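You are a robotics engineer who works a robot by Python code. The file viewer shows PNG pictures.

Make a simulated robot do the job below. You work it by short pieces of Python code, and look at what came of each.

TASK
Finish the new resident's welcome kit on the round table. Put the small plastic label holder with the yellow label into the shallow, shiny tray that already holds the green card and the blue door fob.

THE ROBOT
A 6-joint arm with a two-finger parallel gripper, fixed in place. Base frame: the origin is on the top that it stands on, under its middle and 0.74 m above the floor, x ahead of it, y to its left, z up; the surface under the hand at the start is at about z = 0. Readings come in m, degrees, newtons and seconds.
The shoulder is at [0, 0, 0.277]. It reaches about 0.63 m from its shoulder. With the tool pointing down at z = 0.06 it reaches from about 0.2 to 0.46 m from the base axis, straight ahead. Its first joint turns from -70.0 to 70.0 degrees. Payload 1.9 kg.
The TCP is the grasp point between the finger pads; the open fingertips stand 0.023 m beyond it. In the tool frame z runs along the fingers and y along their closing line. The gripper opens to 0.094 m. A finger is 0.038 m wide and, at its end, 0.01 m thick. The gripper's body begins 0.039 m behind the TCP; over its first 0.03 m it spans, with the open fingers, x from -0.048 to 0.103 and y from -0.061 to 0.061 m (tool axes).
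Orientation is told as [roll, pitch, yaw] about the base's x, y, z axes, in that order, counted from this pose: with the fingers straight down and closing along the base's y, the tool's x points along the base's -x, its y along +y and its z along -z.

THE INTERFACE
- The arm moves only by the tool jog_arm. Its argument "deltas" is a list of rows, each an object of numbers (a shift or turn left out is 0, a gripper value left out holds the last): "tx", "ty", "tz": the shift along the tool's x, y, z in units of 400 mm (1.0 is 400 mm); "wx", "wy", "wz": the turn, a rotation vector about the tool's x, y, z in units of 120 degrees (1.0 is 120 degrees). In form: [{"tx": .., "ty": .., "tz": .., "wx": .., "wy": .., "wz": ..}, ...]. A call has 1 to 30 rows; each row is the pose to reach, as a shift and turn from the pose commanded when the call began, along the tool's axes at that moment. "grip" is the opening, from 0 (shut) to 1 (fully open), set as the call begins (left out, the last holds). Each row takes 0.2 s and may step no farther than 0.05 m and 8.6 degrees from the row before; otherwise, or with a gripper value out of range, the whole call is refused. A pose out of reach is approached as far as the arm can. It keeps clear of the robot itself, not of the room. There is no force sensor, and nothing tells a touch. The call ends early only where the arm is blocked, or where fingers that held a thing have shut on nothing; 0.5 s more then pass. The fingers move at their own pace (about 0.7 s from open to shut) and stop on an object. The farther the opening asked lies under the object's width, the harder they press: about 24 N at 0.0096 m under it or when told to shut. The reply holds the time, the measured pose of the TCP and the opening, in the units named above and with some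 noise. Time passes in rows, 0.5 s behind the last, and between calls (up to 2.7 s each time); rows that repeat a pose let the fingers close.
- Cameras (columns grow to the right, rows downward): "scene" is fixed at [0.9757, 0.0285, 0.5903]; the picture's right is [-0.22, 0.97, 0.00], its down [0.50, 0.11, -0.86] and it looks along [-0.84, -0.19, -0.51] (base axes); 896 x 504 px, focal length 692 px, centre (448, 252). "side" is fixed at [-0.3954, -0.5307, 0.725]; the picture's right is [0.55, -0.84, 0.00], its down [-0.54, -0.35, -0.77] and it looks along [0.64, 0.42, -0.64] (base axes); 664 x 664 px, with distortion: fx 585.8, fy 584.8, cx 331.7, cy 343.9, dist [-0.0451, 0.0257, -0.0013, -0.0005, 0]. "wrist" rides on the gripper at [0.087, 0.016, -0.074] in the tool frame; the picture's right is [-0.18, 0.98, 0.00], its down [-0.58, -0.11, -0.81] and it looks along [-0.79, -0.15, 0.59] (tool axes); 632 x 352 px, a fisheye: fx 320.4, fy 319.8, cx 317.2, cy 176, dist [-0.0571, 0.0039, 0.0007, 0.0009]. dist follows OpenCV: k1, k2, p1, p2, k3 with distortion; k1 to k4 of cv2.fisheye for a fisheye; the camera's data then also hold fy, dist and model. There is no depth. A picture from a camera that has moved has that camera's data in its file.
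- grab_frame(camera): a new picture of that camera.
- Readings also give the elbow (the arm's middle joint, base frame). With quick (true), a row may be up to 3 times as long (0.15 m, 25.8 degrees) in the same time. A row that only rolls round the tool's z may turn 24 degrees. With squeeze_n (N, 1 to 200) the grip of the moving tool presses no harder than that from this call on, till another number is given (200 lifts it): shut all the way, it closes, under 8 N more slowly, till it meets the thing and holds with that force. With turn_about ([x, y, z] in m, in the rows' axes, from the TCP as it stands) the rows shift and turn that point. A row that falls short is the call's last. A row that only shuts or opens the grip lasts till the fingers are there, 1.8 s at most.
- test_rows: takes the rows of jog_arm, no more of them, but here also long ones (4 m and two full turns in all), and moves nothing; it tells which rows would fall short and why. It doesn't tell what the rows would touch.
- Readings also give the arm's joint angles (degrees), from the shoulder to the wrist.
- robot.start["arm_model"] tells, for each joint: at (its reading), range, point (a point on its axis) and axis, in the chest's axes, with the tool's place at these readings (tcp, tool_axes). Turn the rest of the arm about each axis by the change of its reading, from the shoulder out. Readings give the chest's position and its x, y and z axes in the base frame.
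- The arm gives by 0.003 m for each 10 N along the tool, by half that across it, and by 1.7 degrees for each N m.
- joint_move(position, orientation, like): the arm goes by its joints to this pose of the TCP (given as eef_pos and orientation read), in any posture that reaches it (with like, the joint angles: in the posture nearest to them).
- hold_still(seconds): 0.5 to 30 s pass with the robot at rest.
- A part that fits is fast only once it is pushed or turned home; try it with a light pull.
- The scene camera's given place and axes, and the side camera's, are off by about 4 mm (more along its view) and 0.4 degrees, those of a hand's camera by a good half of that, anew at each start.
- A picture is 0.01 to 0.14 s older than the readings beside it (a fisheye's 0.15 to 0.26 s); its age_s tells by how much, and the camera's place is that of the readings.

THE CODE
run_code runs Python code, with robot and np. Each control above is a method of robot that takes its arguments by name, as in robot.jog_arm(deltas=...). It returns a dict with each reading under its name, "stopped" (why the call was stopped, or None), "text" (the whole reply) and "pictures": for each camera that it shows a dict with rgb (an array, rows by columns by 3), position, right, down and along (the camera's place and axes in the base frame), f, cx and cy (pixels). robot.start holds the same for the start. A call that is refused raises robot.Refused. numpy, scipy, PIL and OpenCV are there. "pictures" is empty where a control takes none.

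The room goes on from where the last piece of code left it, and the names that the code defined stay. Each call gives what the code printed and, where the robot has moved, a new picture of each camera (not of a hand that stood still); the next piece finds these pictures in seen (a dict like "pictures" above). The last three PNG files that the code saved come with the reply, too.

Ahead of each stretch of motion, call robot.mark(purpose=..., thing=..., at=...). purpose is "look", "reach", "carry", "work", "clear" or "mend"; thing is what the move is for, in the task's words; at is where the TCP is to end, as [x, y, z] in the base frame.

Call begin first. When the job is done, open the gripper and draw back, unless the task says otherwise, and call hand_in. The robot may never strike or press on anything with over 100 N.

Request:
begin()

```text
The code runs in /workdir/runs/start0.
time: 0.0
eef_pos: [0.3148, 0.1485, 0.2197]
orientation: [0.1, -0.1, 0.2]
width: 0.094
joint angles: [-25.1, 34.2, 0.0, 88.9, -18.1, 66.5, 6.9]
elbow: [0.1508, 0.0715, 0.4732]
chest position: [0.0002, -0.0006, 0.2775]
chest axes: [[1.0, 0.0004, 0.0], [-0.0004, 1.0, 0.0], [0.0, 0.0, 1.0]]
at 0 s; pictures: scene, wrist, side
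```

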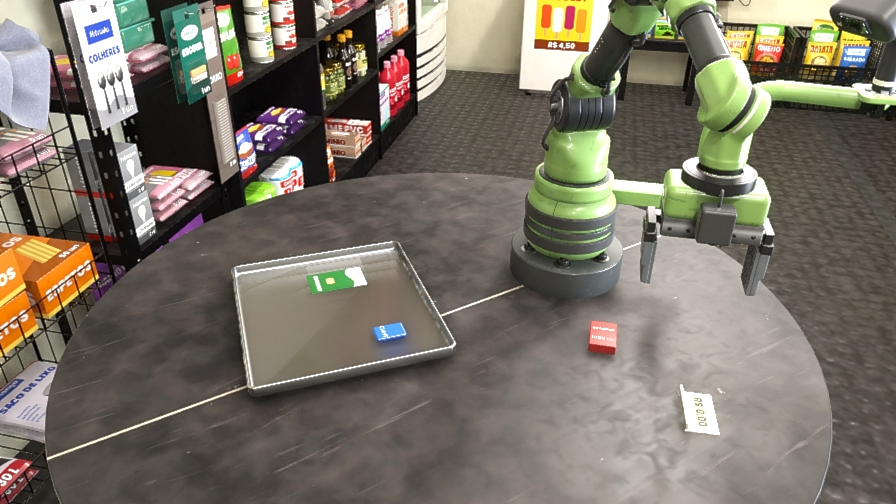

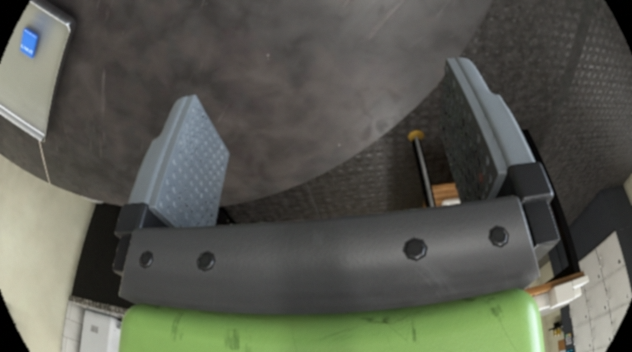

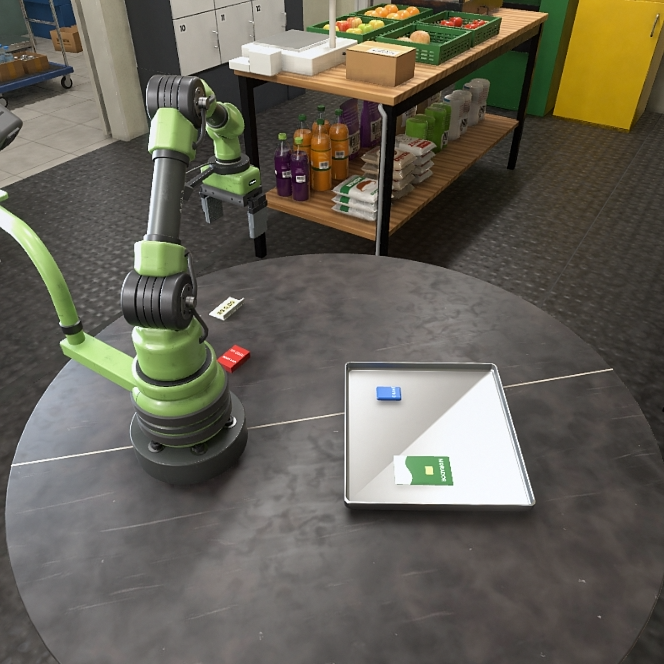

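```python
from PIL import Image
import cv2
print(robot.start.keys())
print(robot.start['arm_model'])
P=robot.start['pictures']
for k,v in P.items():
    print(k,{a:b for a,b in v.items() if a!='rgb'})
def crop(p,box,s,name):
    im=Image.fromarray(p['rgb']).crop(box); im=im.resize((im.width*s,im.height*s),Image.BICUBIC); im.save(name)
crop(P['scene'],(660,365,750,455),10,'a.png')
crop(P['side'],(195,280,265,340),13,'b.png')
```

```text
dict_keys(['stopped', 'text', 'time', 'eef_pos', 'orientation', 'width', 'joint angles', 'elbow', 'chest position', 'chest axes', 'pictures', 'arm_model'])
{'at': [-25.14, 34.23, 0.0, 88.92, -18.09, 66.53, 6.87], 'range': [[-68.0, 68.0], [-84.0, 118.0], [0.0, 0.0], [2.0, 147.0], [-164.0, 164.0], [-164.0, 164.0], [-172.0, 172.0]], 'point': [[0.0, 0.0, -0.107], [0.0, 0.0, 0.0], [0.0393, 0.0185, 0.0639], [0.1494, 0.0701, 0.1993], [0.2105, 0.0988, 0.1843], [0.3148, 0.1478, 0.109], [0.3149, 0.1479, 0.049]], 'axis': [[0.0, 0.0, -1.0], [-0.4249, 0.9052, 0.0], [0.0, 0.0, 0.0], [-0.4249, 0.9052, 0.0], [0.7579, 0.3558, -0.5468], [-0.1037, 0.8606, -0.4986], [0.0017, 0.002, -1.0]], 'slides': [False, False, False, False, False, False, False], 'tcp': [0.3151, 0.1481, -0.058], 'tool_axes': [[-1.0, -0.0012, -0.0017], [-0.0012, 1.0, 0.002], [0.0017, 0.002, -1.0]]}
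scene {'position': array([0.9757, 0.0285, 0.5903]), 'right': array([-0.2232,  0.9748,  0.    ]), 'down': array([ 0.4959,  0.1135, -0.861 ]), 'along': array([-0.8392, -0.1921, -0.5087]), 'f': 692.4, 'cx': 448.0, 'cy': 252.0, 'age_s': 0.1}
wrist {'position': array([0.2279, 0.1631, 0.2936]), 'right': array([0.1828, 0.9832, 0.0021]), 'down': array([ 0.5806, -0.1096,  0.8068]), 'along': array([ 0.7935, -0.1462, -0.5909]), 'f': 320.4, 'cx': 317.2, 'cy': 176.0, 'fy': 319.8, 'dist': array([-0.0571,  0.0039,  0.0007,  0.0009]), 'model': 'fisheye', 'age_s': 0.199}
side {'position': array([-0.3954, -0.5307,  0.725 ]), 'right': array([ 0.5491, -0.8358,  0.    ]), 'down': array([-0.5372, -0.353 , -0.766 ]), 'along': array([ 0.6402,  0.4206, -0.6428]), 'f': 585.8, 'cx': 331.7, 'cy': 343.9, 'fy': 584.8, 'dist': array([-0.0451,  0.0257, -0.0013, -0.0005,  0.    ]), 'model': 'radial', 'age_s': 0.072}
at 0 s; pictures: a.png, b.png
```

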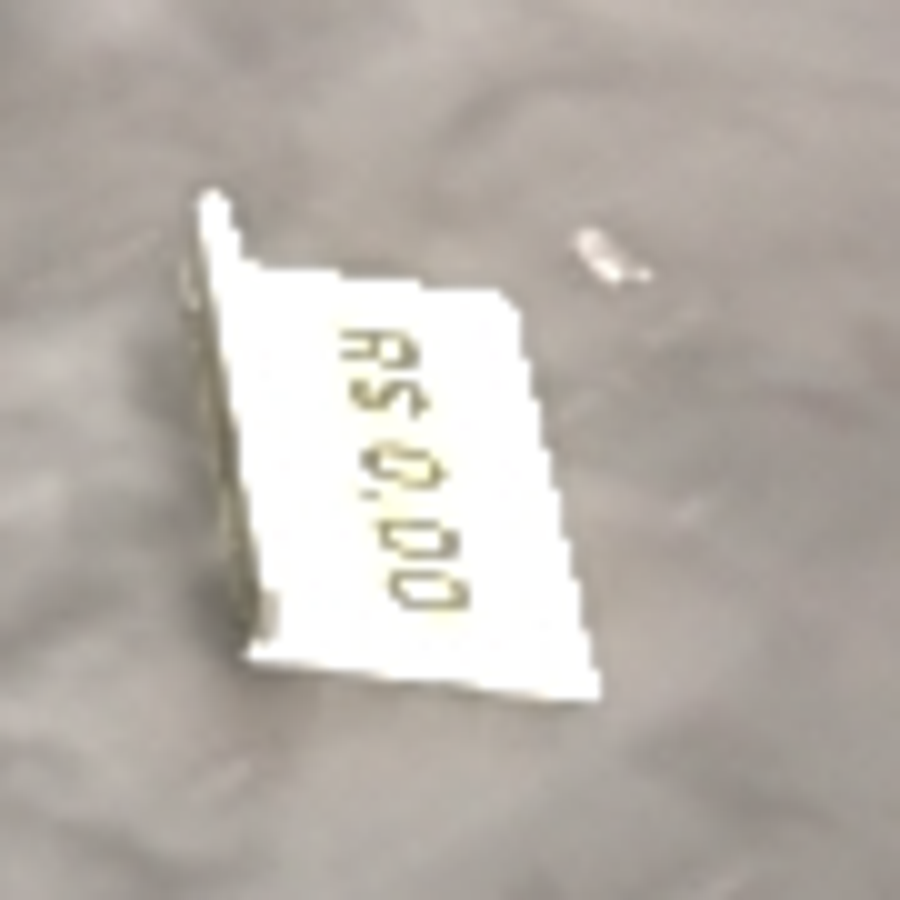

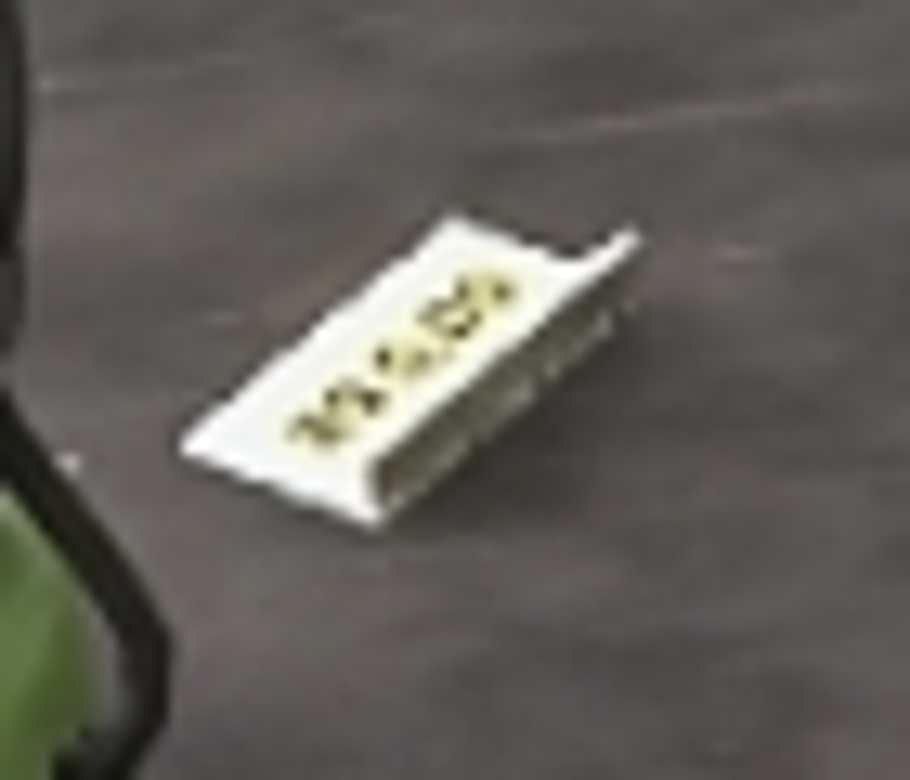

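```python
def ray(p,u,v):
    K=np.array([[p['f'],0,p['cx']],[0,p.get('fy',p['f']),p['cy']],[0,0,1]])
    pt=np.array([[[u,v]]],float)
    if p.get('model')=='fisheye': x,y=cv2.fisheye.undistortPoints(pt,K,np.array(p['dist']))[0,0]
    elif 'dist' in p: x,y=cv2.undistortPoints(pt,K,np.array(p['dist']))[0,0]
    else: x,y=(u-p['cx'])/p['f'],(v-p['cy'])/p['f']
    d=x*np.array(p['right'])+y*np.array(p['down'])+np.array(p['along'])
    return np.array(p['position']),d/np.linalg.norm(d)
def onz(p,u,v,z=0):
    o,d=ray(p,u,v); return o+d*(z-o[2])/d[2]
def tri(*rs):
    A=np.zeros((3,3));b=np.zeros(3)
    for o,d in rs:
        M=np.eye(3)-np.outer(d,d);A+=M;b+=M@o
    x=np.linalg.solve(A,b)
    return x,[np.linalg.norm(np.cross(x-o,d)) for o,d in rs]
def proj(p,X):
    X=np.atleast_2d(np.array(X,float))-np.array(p['position'])
    C=np.stack([X@p['right'],X@p['down'],X@p['along']],1)
    K=np.array([[p['f'],0,p['cx']],[0,p.get('fy',p['f']),p['cy']],[0,0,1]])
    if p.get('model')=='fisheye': return cv2.fisheye.projectPoints(C[None],np.zeros(3),np.zeros(3),K,np.array(p['dist']))[0][0]
    return cv2.projectPoints(C,np.zeros(3),np.zeros(3),K,np.array(p.get('dist',np.zeros(5))))[0][:,0]
np.set_printoptions(precision=4,suppress=True)
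sc=lambda x,y:(660+x/10-.5,365+y/10-.5)
sd=lambda x,y:(195+x/13-.5,280+y/13-.5)
pairs={'flat near robot':((515,292),(180,447)),'flat far':((602,700),(452,213)),'lip top near':((208,190),(372,462)),'lip top far':((265,595),(637,230)),'lip bot near':((195,290),(375,525)),'lip bot far':((245,658),(637,300))}
for k,(a,b) in pairs.items():
    print(k,tri(ray(P['scene'],*sc(*a)),ray(P['side'],*sd(*b))),onz(P['scene'],*sc(*a)),onz(P['side'],*sd(*b)))
crop(P['scene'],(220,225,470,405),4,'a.png')
crop(P['side'],(330,345,550,525),4,'b.png')
```

```text
flat near robot (array([0.2661, 0.2039, 0.0012]), [np.float64(0.0022727914573006133), np.float64(0.0022727914573007113)]) [0.2668 0.2021 0.    ] [0.2677 0.2082 0.    ]
flat far (array([0.3368, 0.2076, 0.0024]), [np.float64(0.003177764886242627), np.float64(0.0031777648862426474)]) [0.3369 0.2053 0.    ] [0.34   0.2144 0.    ]
lip top near (array([0.2692, 0.1649, 0.0127]), [np.float64(0.0021035721959917846), np.float64(0.0021035721959917217)]) [0.2557 0.1659 0.    ] [0.2815 0.1801 0.    ]
lip top far (array([0.3391, 0.1686, 0.0127]), [np.float64(0.0035140945257715536), np.float64(0.0035140945257715345)]) [0.3281 0.1683 0.    ] [0.353  0.1858 0.    ]
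lip bot near (array([ 0.2704,  0.1665, -0.0018]), [np.float64(0.003089070751964051), np.float64(0.003089070751964008)]) [0.2753 0.1633 0.    ] [0.2694 0.1689 0.    ]
lip bot far (array([0.3368, 0.1684, 0.0004]), [np.float64(0.003355886546434419), np.float64(0.003355886546434389)]) [0.3392 0.1654 0.    ] [0.338  0.1732 0.    ]
at 0 s; pictures: a.png, b.png
```

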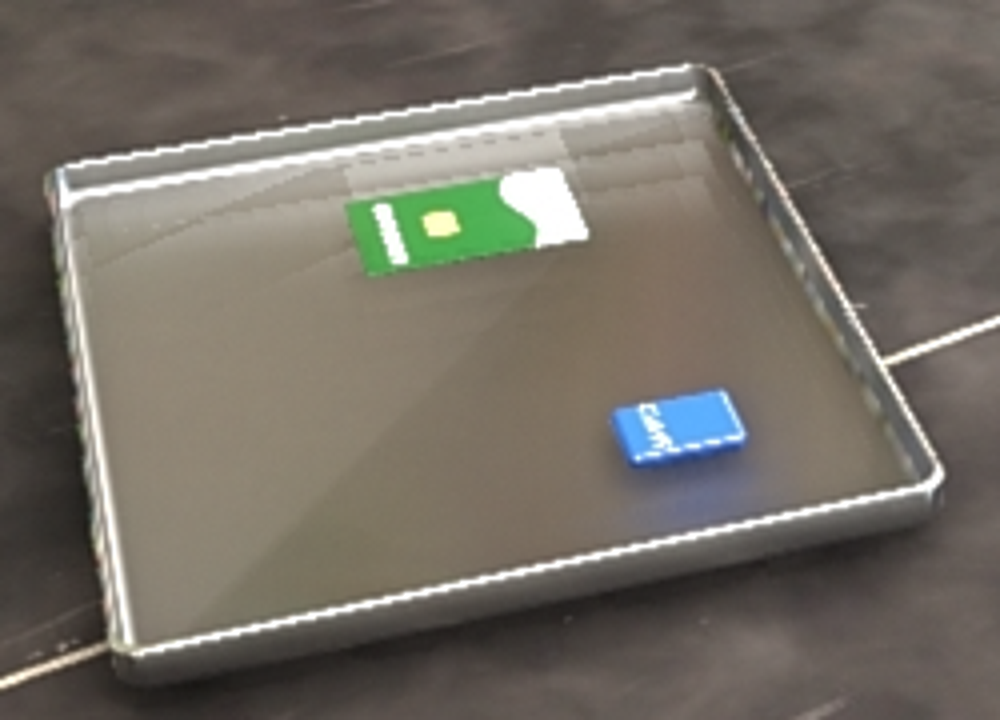

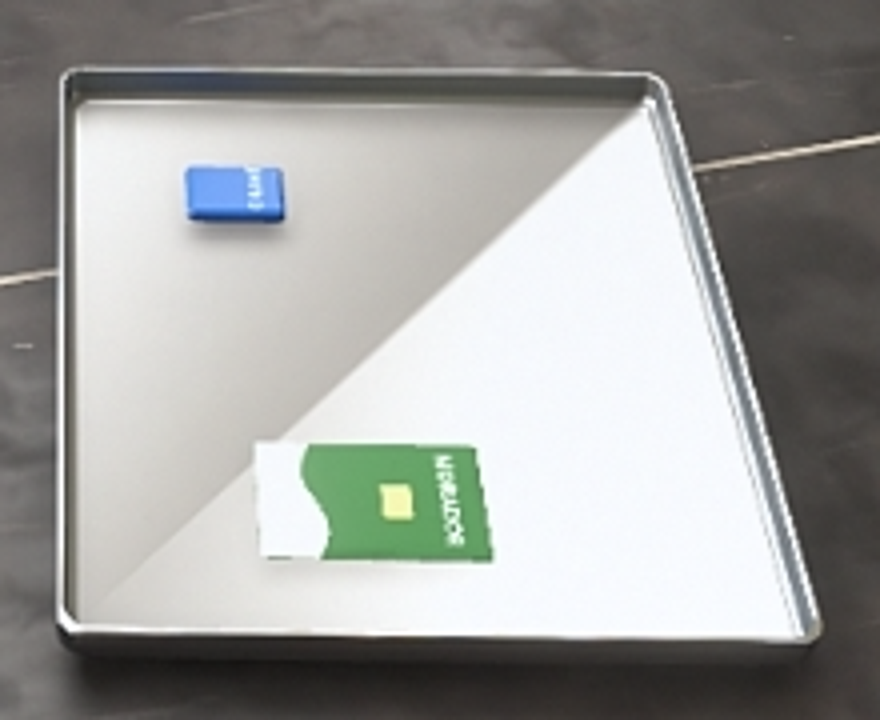

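```python
sc2=lambda x,y:(220+x/4-.5,225+y/4-.5)
sd2=lambda x,y:(330+x/4-.5,345+y/4-.5)
pairs2={'t1':((708,66),(62,632)),'t2':((942,480),(66,72)),'t3':((122,657),(660,76)),'t4':((50,172),(820,638)),'fob':((680,420),(235,188)),'chip':((440,223),(397,502)),
'c1':((561,167),(261,558)),'c2':((590,239),(255,441)),'c3':((368,277),(477,447)),'c4':((345,203),(494,562))}
for k,(a,b) in pairs2.items():
    print(k,tri(ray(P['scene'],*sc2(*a)),ray(P['side'],*sd2(*b))),onz(P['scene'],*sc2(*a)),onz(P['side'],*sd2(*b)))
fr={c:[robot.grab_frame(camera=c)['pictures'][c] for i in range(6)] for c in ['scene','side']}
av={c:dict(fr[c][0],rgb=np.mean([f['rgb'] for f in fr[c]],0).astype(np.uint8)) for c in fr}
crop(av['scene'],(660,365,750,455),10,'a.png')
crop(av['side'],(195,280,265,340),13,'b.png')
crop(av['scene'],(620,160,800,310),6,'c.png')
```

```text
t1 (array([ 0.0226, -0.2779,  0.022 ]), [np.float64(0.0006466684430039561), np.float64(0.000646668443004008)]) [-0.0146 -0.2892  0.    ] [ 0.0358 -0.2707  0.    ]
t2 (array([ 0.2727, -0.1228,  0.0248]), [np.float64(0.0002711853105650632), np.float64(0.00027118531056509666)]) [ 0.242  -0.1296  0.    ] [ 0.2963 -0.108   0.    ]
t3 (array([ 0.4133, -0.3459,  0.0265]), [np.float64(0.0018020324066908382), np.float64(0.0018020324066907027)]) [ 0.3865 -0.3615  0.    ] [ 0.4452 -0.3404  0.    ]
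t4 (array([ 0.1632, -0.5032,  0.0247]), [np.float64(0.002508077386527157), np.float64(0.002508077386527494)]) [ 0.1277 -0.5234  0.    ] [ 0.1845 -0.5045  0.    ]
fob (array([ 0.2543, -0.219 ,  0.0194]), [np.float64(0.0005339984626808541), np.float64(0.0005339984626807285)]) [ 0.2295 -0.2269  0.    ] [ 0.2723 -0.2109 -0.    ]
chip (array([ 0.1463, -0.349 ,  0.0124]), [np.float64(0.0010418036381962409), np.float64(0.0010418036381961784)]) [ 0.1282 -0.3561  0.    ] [ 0.1561 -0.3468 -0.    ]
c1 (array([ 0.0961, -0.3179,  0.0116]), [np.float64(0.0012642668436734965), np.float64(0.0012642668436734696)]) [ 0.078  -0.3236  0.    ] [ 0.1045 -0.3156  0.    ]
c2 (array([ 0.1433, -0.2896,  0.0118]), [np.float64(0.0010503383809181807), np.float64(0.0010503383809180816)]) [ 0.126  -0.2951  0.    ] [ 0.1526 -0.2866  0.    ]
c3 (array([ 0.1869, -0.3625,  0.0121]), [np.float64(0.0017873714192910832), np.float64(0.001787371419291127)]) [ 0.1699 -0.3689  0.    ] [ 0.1976 -0.3613  0.    ]
c4 (array([ 0.1408, -0.3909,  0.0122]), [np.float64(0.0015410419685767255), np.float64(0.0015410419685766136)]) [ 0.1229 -0.3981  0.    ] [ 0.1507 -0.3899  0.    ]
at 0 s; pictures: a.png, b.png, c.png
```

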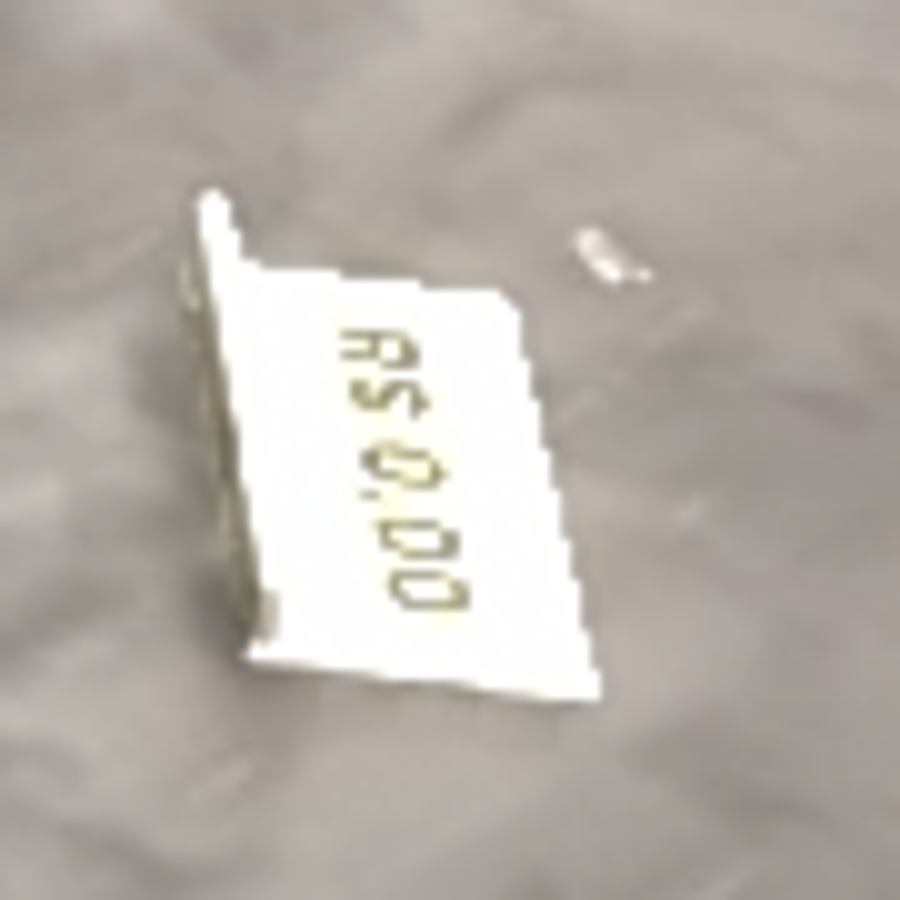

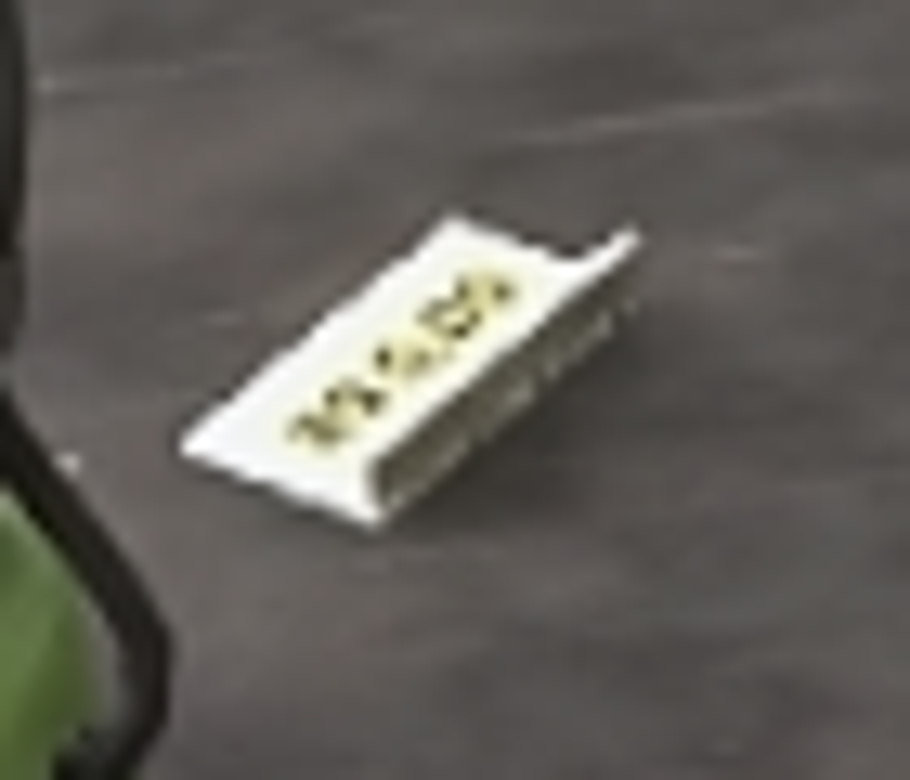

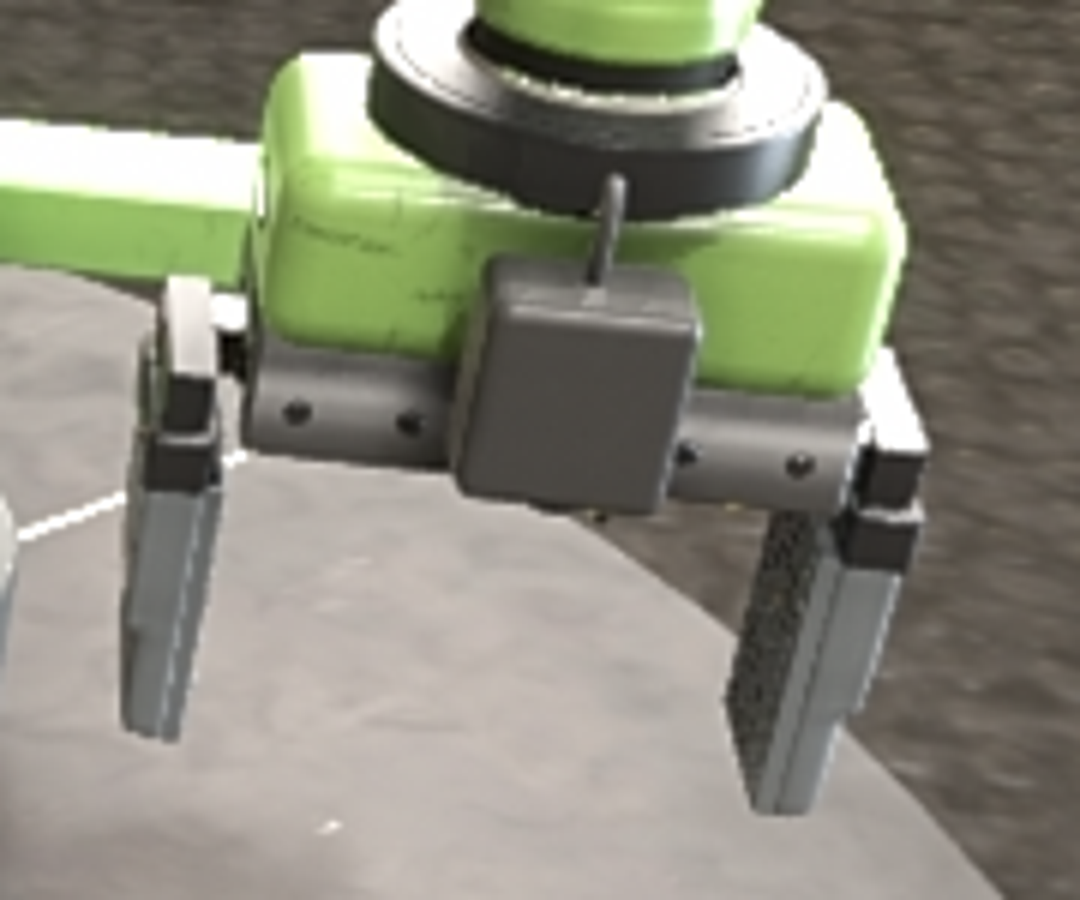

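```python
from scipy.spatial.transform import Rotation as Rot, Slerp
R0=np.diag([-1.,1,-1])
def Rof(o): return Rot.from_euler('xyz',o,degrees=True).as_matrix()@R0
def meas(n=6):
    rs=[robot.grab_frame(camera='wrist') for i in range(n)]
    return rs
rs=meas(3); print(rs[0].keys()); print(rs[0]['text'])
cmd={'p':np.array(robot.start['eef_pos'],float),'R':Rof(robot.start['orientation'])}
def rows_for(poses):
    out=[]
    for p,R in poses:
        t=cmd['R'].T@(np.array(p)-cmd['p'])/0.4
        w=Rot.from_matrix(cmd['R'].T@R).as_rotvec(degrees=True)/120
        out.append(dict(zip(['tx','ty','tz','wx','wy','wz'],map(float,list(t)+list(w)))))
    return out
def line(p,o,n):
    sl=Slerp([0,1],Rot.from_matrix([cmd['R'],Rof(o)]))
    ss=[(1-np.cos(np.pi*(i+1)/n))/2 for i in range(n)]
    return [(cmd['p']+(np.array(p)-cmd['p'])*s,sl(s).as_matrix()) for s in ss]
def go(poses,**kw):
    r=robot.jog_arm(deltas=rows_for(poses),**kw)
    cmd['p'],cmd['R']=np.array(poses[-1][0]),poses[-1][1]
    print(r['text']); return r
tgt=[0.304,0.167,0.058]
ps=line(tgt,[0,0,3],7)
print(robot.test_rows(deltas=rows_for(ps))['text'])
robot.mark(purpose='reach',thing='label holder with the yellow label',at=tgt)
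r=go(ps,grip=0.36)
```

```text
dict_keys(['stopped', 'text', 'taken', 'pictures'])
taken
every row is in reach
time: 2.1
eef_pos: [0.3047, 0.1652, 0.0572]
orientation: [0.0, 0.0, 2.9]
width: 0.034
joint angles: [-28.6, 58.3, 0.0, 94.1, -8.2, 32.0, 17.6]
elbow: [0.2038, 0.1128, 0.3927]
joints allow a turn about the tool's z of: [150.0, -190.0]
chest position: [0.0002, -0.0006, 0.2775]
chest axes: [[1.0, 0.0, 0.0], [0.0, 1.0, 0.0], [0.0, 0.0, 1.0]]
at 2 s; pictures: scene, wrist, side
```

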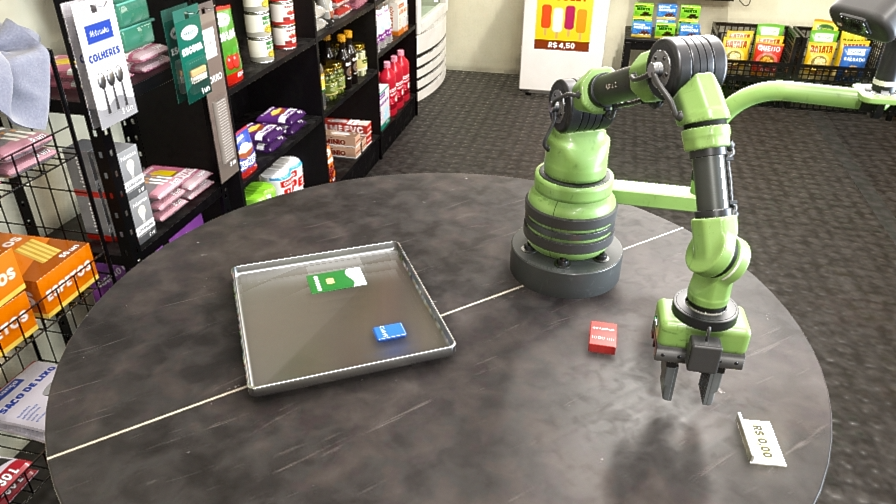

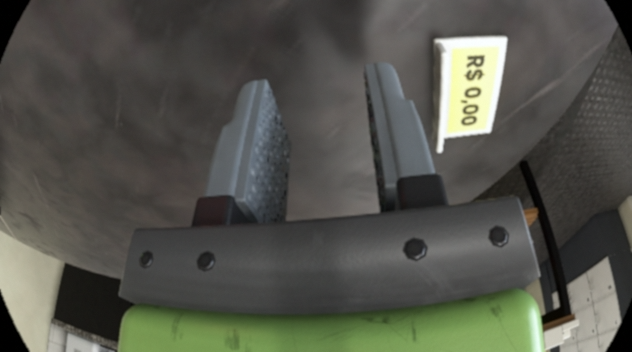

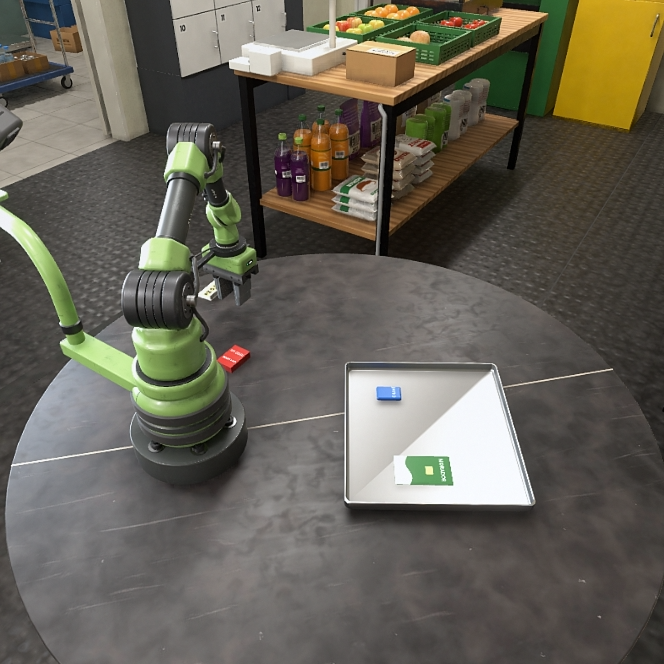

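```python
S0=dict(seen)
Q={c:robot.grab_frame(camera=c)['pictures'][c] for c in ['scene','wrist','side']}
def blob(p,box,th=215):
    a=p['rgb'][box[1]:box[3],box[0]:box[2]].astype(float); m=(a[...,0]>th)&(a[...,1]>th)
    ys,xs=np.nonzero(m); return xs.mean()+box[0],ys.mean()+box[1],len(xs)
print(blob(S0['scene'],(725,400,800,480)),blob(Q['scene'],(725,400,800,480)))
print(blob(S0['wrist'],(425,20,525,165),190),blob(Q['wrist'],(425,20,525,165),190))
print({a:b for a,b in Q['wrist'].items() if a!='rgb'})
crop(Q['scene'],(715,395,805,485),10,'a.png')
crop(Q['wrist'],(400,20,540,170),7,'b.png')
crop(Q['side'],(180,255,270,325),10,'c.png')
```

```text
(np.float64(762.1904024767802), np.float64(442.0905572755418), 1292) (np.float64(762.1904024767802), np.float64(442.0905572755418), 1292)
(np.float64(469.3418259023355), np.float64(84.388728044779), 5181) (np.float64(469.3843712812376), np.float64(84.3018643395478), 5042)
{'position': array([0.2168, 0.1777, 0.1312]), 'right': array([ 0.1312,  0.9914, -0.0016]), 'down': array([ 0.5869, -0.0764,  0.8061]), 'along': array([ 0.799 , -0.1067, -0.5918]), 'f': 320.4, 'cx': 317.2, 'cy': 176.0, 'fy': 319.8, 'dist': array([-0.0571,  0.0039,  0.0007,  0.0009]), 'model': 'fisheye', 'age_s': 0.197}
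at 2 s; pictures: a.png, b.png, c.png
```

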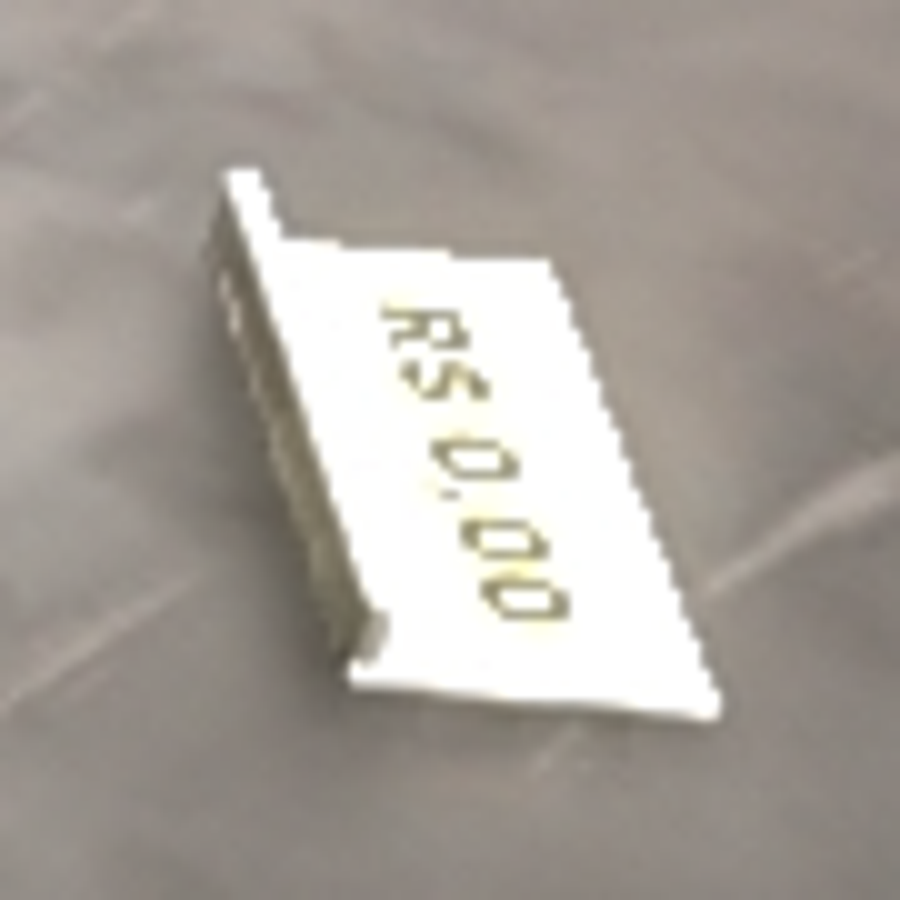

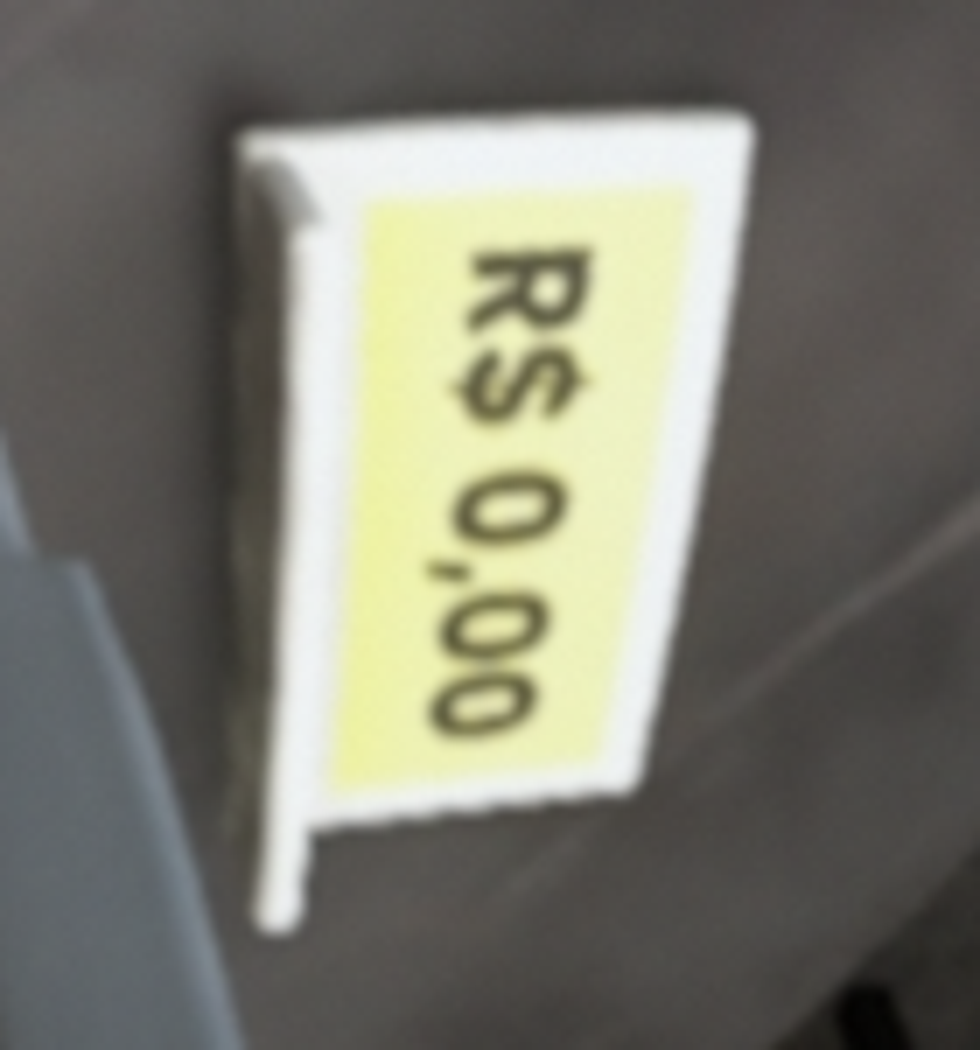

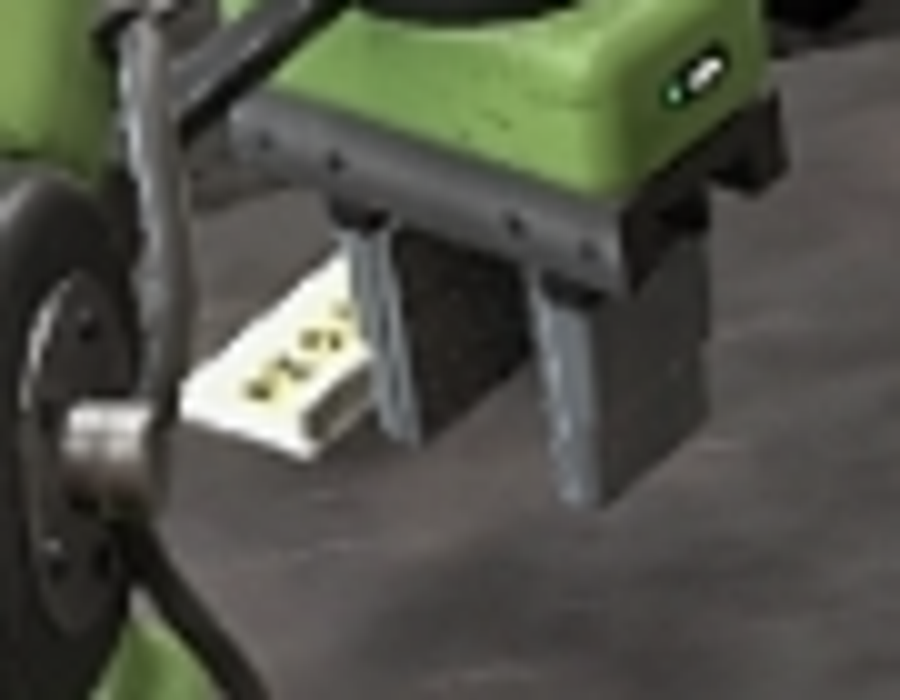

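```python
sc3=lambda x,y:(715+x/10-.5,395+y/10-.5)
wr3=lambda x,y:(400+x/7-.5,20+y/7-.5)
pairs3={'flat near':((548,260),(754,115)),'flat far':((722,715),(638,792)),'lip top near':((243,170),(312,230)),'lip top far':((378,610),(277,932)),'lip bot near':((208,255),(238,135))}
for k,(a,b) in pairs3.items():
    print(k,tri(ray(Q['scene'],*sc3(*a)),ray(Q['wrist'],*wr3(*b))),onz(Q['scene'],*sc3(*a),.002),onz(Q['wrist'],*wr3(*b),.002),onz(Q['wrist'],*wr3(*b),.014))
def overlay(p,pts,box,s,name):
    im=np.array(Image.fromarray(p['rgb']).crop(box).resize(((box[2]-box[0])*s,(box[3]-box[1])*s),Image.BICUBIC))
    for u,v in proj(p,pts):
        cv2.circle(im,(int((u+.5-box[0])*s),int((v+.5-box[1])*s)),3,(255,0,0),-1)
    Image.fromarray(im).save(name)
def tips(r):
    R=Rof(r['orientation']);p=np.array(r['eef_pos']);w=r['width']/2
    return [p+R@np.array([x,sy*y,.023]) for x in(-.019,.019) for sy in(-1,1) for y in (w,w+.01)]
overlay(Q['wrist'],tips(r),(200,40,460,230),4,'a.png')
overlay(Q['scene'],tips(r),(645,345,735,420),10,'b.png')
overlay(Q['side'],tips(r),(180,255,270,325),10,'c.png')
```

```text
flat near (array([ 0.2915,  0.2687, -0.0071]), [np.float64(0.0006884092489063859), np.float64(0.0006884092489063896)]) [0.3023 0.2643 0.002 ] [0.2867 0.2634 0.002 ] [0.2802 0.2555 0.014 ]
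flat far (array([ 0.3652,  0.2747, -0.0041]), [np.float64(0.0007518365775649915), np.float64(0.000751836577565016)]) [0.372  0.2713 0.002 ] [0.3588 0.2712 0.002 ] [0.3457 0.2625 0.014 ]
lip top near (array([0.2974, 0.2292, 0.0041]), [np.float64(0.0011088359757870003), np.float64(0.0011088359757870073)]) [0.2945 0.2311 0.002 ] [0.2985 0.2288 0.002 ] [0.2909 0.2241 0.014 ]
lip top far (array([0.3697, 0.2348, 0.0071]), [np.float64(0.00017452504326059807), np.float64(0.0001745250432605639)]) [0.3644 0.2368 0.002 ] [0.3759 0.2369 0.002 ] [0.3611 0.2314 0.014 ]
lip bot near (array([ 0.2975,  0.2279, -0.0098]), [np.float64(0.0011623616442482615), np.float64(0.0011623616442483062)]) [0.3104 0.2252 0.002 ] [0.2906 0.2226 0.002 ] [0.2837 0.2184 0.014 ]
at 2 s; pictures: a.png, b.png, c.png
```

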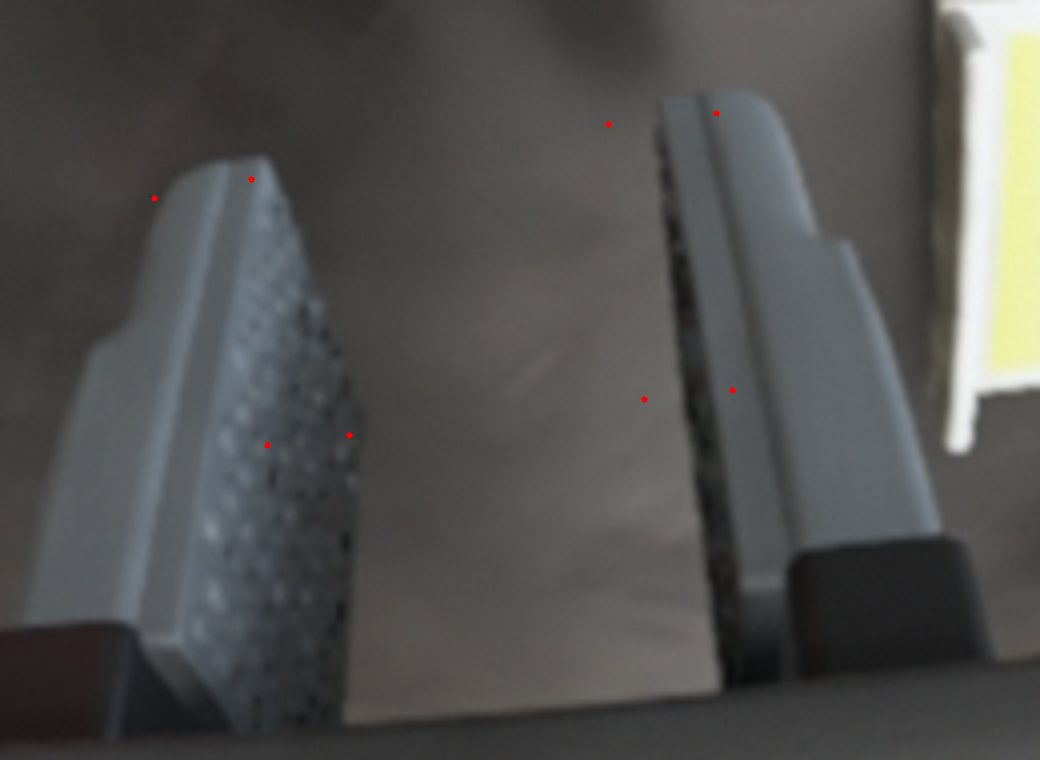

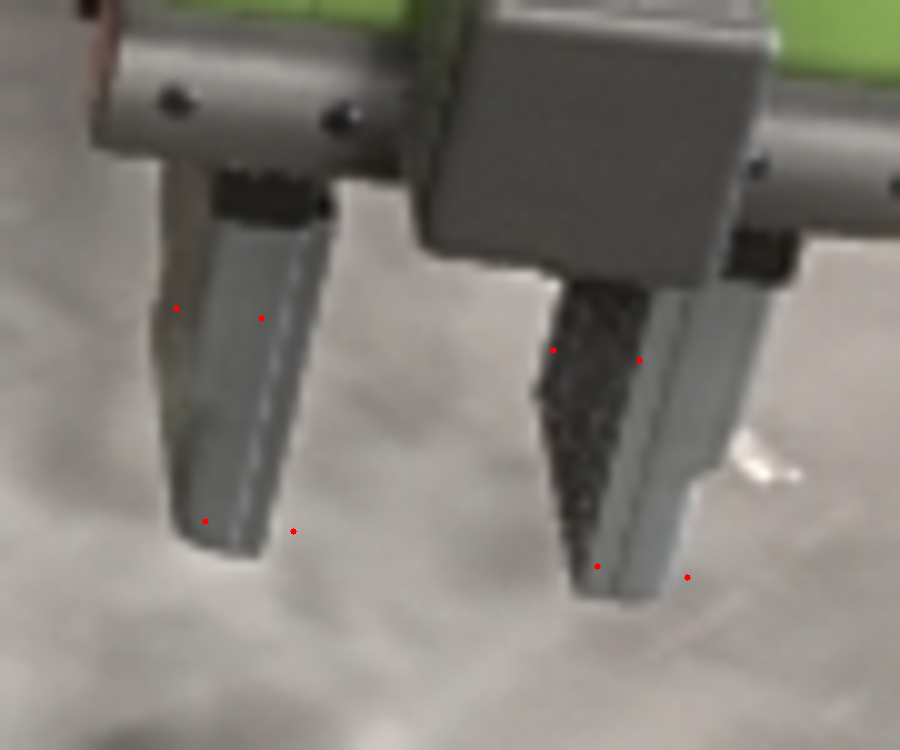

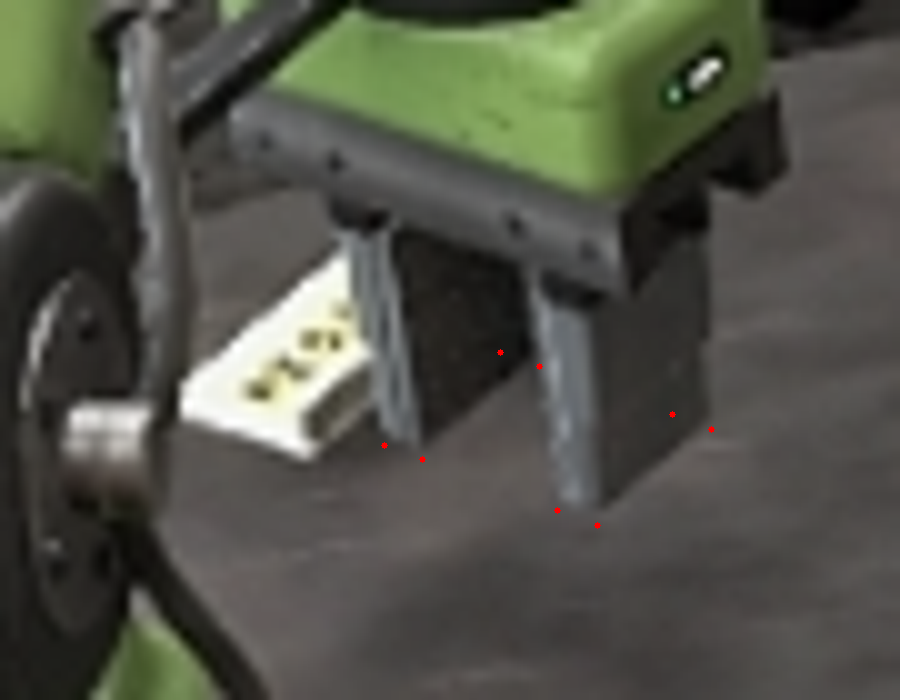

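```python
overlay(P['wrist'],tips(robot.start),(130,40,540,230),3,'a.png')
overlay(av['scene'],tips(robot.start),(620,220,800,310),6,'b.png')
overlay(av['side'],tips(robot.start),(190,175,280,250),10,'c.png')
```

```text
at 2 s; pictures: a.png, b.png, c.png
```

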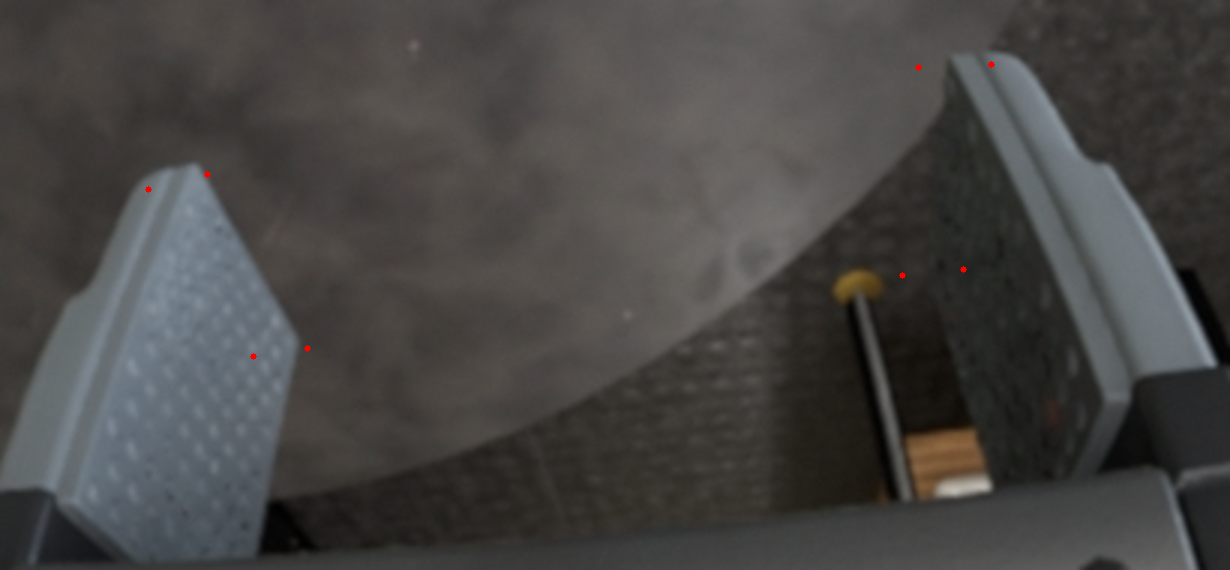

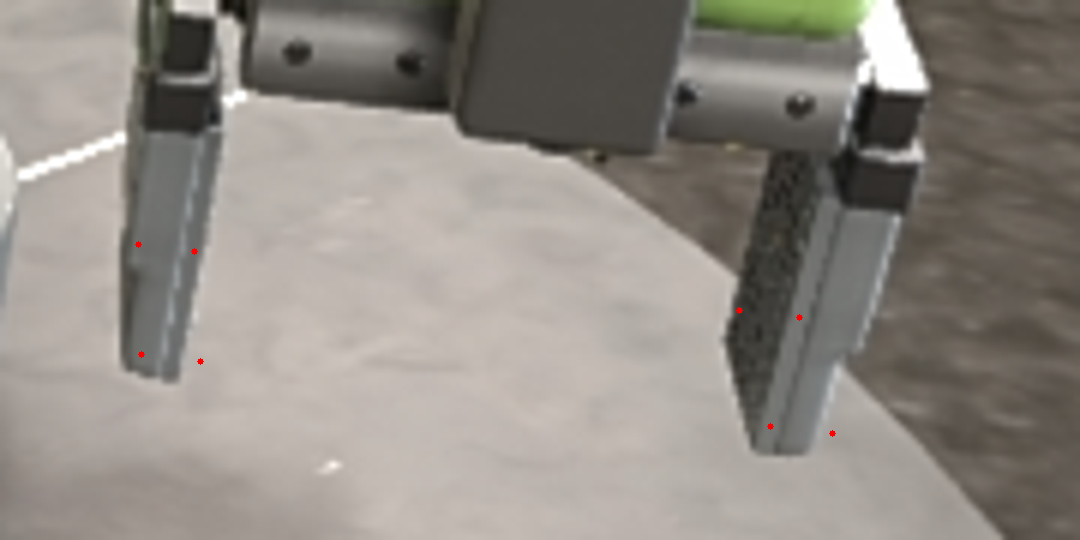

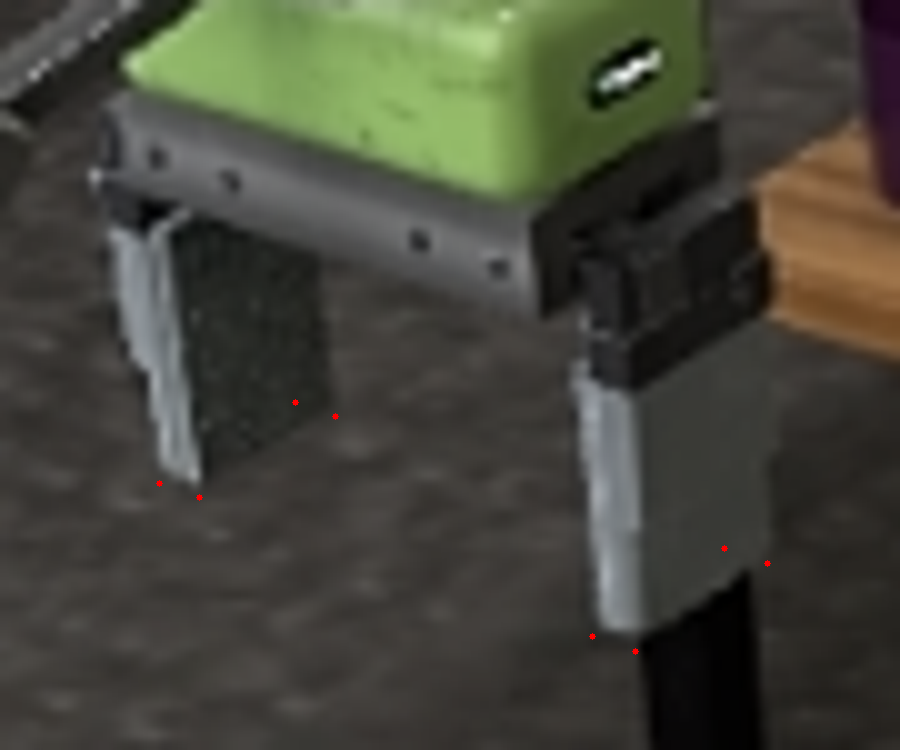

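```python
from scipy.optimize import least_squares
r1=r
def cv(x0,y0,s): return lambda x,y:(x0+x/s-.5,y0+y/s-.5)
def adj(p,e):
    B=np.stack([p['right'],p['down'],p['along']],1)
    B2=B@Rot.from_rotvec(e[3:],degrees=True).as_matrix()
    return dict(p,position=p['position']+B@e[:3]/1000,right=B2[:,0],down=B2[:,1],along=B2[:,2])
names=[];x0=[];sg=[]
def var(n,v,s):
    v=np.atleast_1d(v); i=len(x0); x0.extend(v); sg.extend(np.broadcast_to(s,v.shape)); names.append((n,slice(i,i+len(v))))
var('scene',np.zeros(6),[3,3,6,.3,.3,.3]);var('side',np.zeros(6),[3,3,6,.3,.3,.3]);var('wrist',np.zeros(6),[2,2,3,.2,.2,.2])
var('fin',[0,0,0],[1.5,1,.5]); var('zt',[0],1.5)
var('dim',[70,38,2,14,2],[5,5,1,4,2]); var('h0',[304,167,3],50); var('h1',[332,230,5],50)
obs=[]
def tip(rr,sx,sy,out=0):
    return lambda V: np.array(rr['eef_pos'])+Rof(rr['orientation'])@np.array([sx*(.019+V['fin'][1]/1e3),sy*(rr['width']/2+V['fin'][0]/1e3+out*.01),.023+V['fin'][2]/1e3])
def hp(h,k):
    def f(V):
        L,W,t,H,b=V['dim']; s=-1 if 'near' in k else 1
        q=[s*L/2,W,t] if 'flat' in k else ([s*L/2,0,H] if 'top' in k else [s*L/2,-b,t/2])
        return (Rot.from_euler('z',V[h][2],degrees=True).apply(q)+[V[h][0],V[h][1],V['zt'][0]])/1e3
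    return f
def ob(c,p,uv,f,s=.7): obs.append((c,p,np.array(uv),f,s))
r0=robot.start
c=cv(130,40,3)
ob('wrist',P['wrist'],c(197,163),tip(r0,1,-1),1);ob('wrist',P['wrist'],c(299,340),tip(r0,-1,-1),1);ob('wrist',P['wrist'],c(948,54),tip(r0,1,1),1)
c=cv(200,40,4)
ob('wrist',Q['wrist'],c(267,155),tip(r1,1,-1),1);ob('wrist',Q['wrist'],c(363,408),tip(r1,-1,-1),1.5);ob('wrist',Q['wrist'],c(658,101),tip(r1,1,1),1)
c=cv(620,220,6)
ob('scene',P['scene'],c(179,383),tip(r0,-1,-1));ob('scene',P['scene'],c(753,452),tip(r0,-1,1));ob('scene',P['scene'],c(724,340),tip(r0,1,1))
c=cv(645,345,10)
ob('scene',P['scene'],c(262,559),tip(r1,-1,-1));ob('scene',P['scene'],c(577,597),tip(r1,-1,1));ob('scene',P['scene'],c(534,388),tip(r1,1,1))
c=cv(190,175,10)
ob('side',P['side'],c(202,485),tip(r0,1,1));ob('side',P['side'],c(640,637),tip(r0,1,-1,1))
c=cv(180,255,10)
ob('side',P['side'],c(422,447),tip(r1,1,1));ob('side',P['side'],c(600,511),tip(r1,1,-1,1))
ob('side',P['side'],c(307,462),hp('h1','lip bot near'))
for k,(a,b) in pairs.items():
    s=1.5 if 'bot' in k else .7
    ob('scene',P['scene'],sc(*a),hp('h0',k),s);ob('side',P['side'],sd(*b),hp('h0',k),s)
for k,(a,b) in pairs3.items():
    ob('scene',P['scene'],sc3(*a),hp('h1',k),1.5 if 'bot' in k else .7);ob('wrist',Q['wrist'],wr3(*b),hp('h1',k),1.5)
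for k,(a,b) in pairs2.items():
    var(k,tri(ray(P['scene'],*sc2(*a)),ray(P['side'],*sd2(*b)))[0]*1e3,100)
    f=(lambda k:lambda V:V[k]/1e3)(k); s=1.5 if k[0] in 'tf' else .6
    ob('scene',P['scene'],sc2(*a),f,s);ob('side',P['side'],sd2(*b),f,s)
def solve():
    def res(x):
        V={n:x[s] for n,s in names}
        return np.concatenate([(x-np.array(x0))/np.array(sg)]+[(proj(adj(p,V[c]),f(V))[0]-uv)/s for c,p,uv,f,s in obs])
    so=least_squares(res,np.array(x0,float)); sdv=np.sqrt(np.diag(np.linalg.inv(so.jac.T@so.jac)))
    for n,s in names: print(n,so.x[s].round(2),sdv[s].round(1))
    print(np.sqrt(np.mean(so.fun[len(x0):]**2)),np.abs(so.fun).max())
    return {n:so.x[s] for n,s in names}
V=solve()
```

```text
scene [ 5.02 -0.7  -9.9   0.44 -0.37  0.33] [2.2 2.2 2.6 0.2 0.1 0.2]
side [-1.94 -1.15 -4.   -0.31  0.12  0.06] [2.5 2.6 4.1 0.1 0.1 0.2]
wrist [-3.03  2.13  1.99 -0.03  0.54  0.35] [0.5 0.6 0.9 0.2 0.2 0.2]
fin [ 1.33 -0.49 -0.11] [0.2 0.3 0.5]
zt [-2.5] [0.9]
dim [72.23 39.66  1.68 12.87  1.55] [0.7 0.5 0.8 0.9 0.7]
h0 [298.07 165.87   2.69] [0.7 0.6 0.6]
h1 [333.28 230.71   5.98] [0.5 0.5 0.4]
t1 [  13.93 -283.27   28.51] [2.9 2.3 2.8]
t2 [ 265.18 -126.66   26.54] [2.8 2.  2.4]
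t3 [ 406.45 -351.69   28.14] [3.1 2.4 2.7]
t4 [ 154.9  -509.22   31.16] [3.3 2.7 2.9]
fob [ 246.23 -223.8    22.14] [2.9 2.1 2.5]
chip [ 137.64 -354.69   17.77] [2.2 1.8 1.9]
c1 [  87.39 -323.42   17.4 ] [2.1 1.7 1.9]
c2 [ 134.73 -295.02   16.66] [2.  1.6 1.7]
c3 [ 178.36 -368.29   17.04] [2.2 1.8 1.9]
c4 [ 132.16 -396.69   17.99] [2.3 1.9 2. ]
1.2540476858822664 3.999203974593684
at 2 s; pictures: none, as the robot has not moved
```

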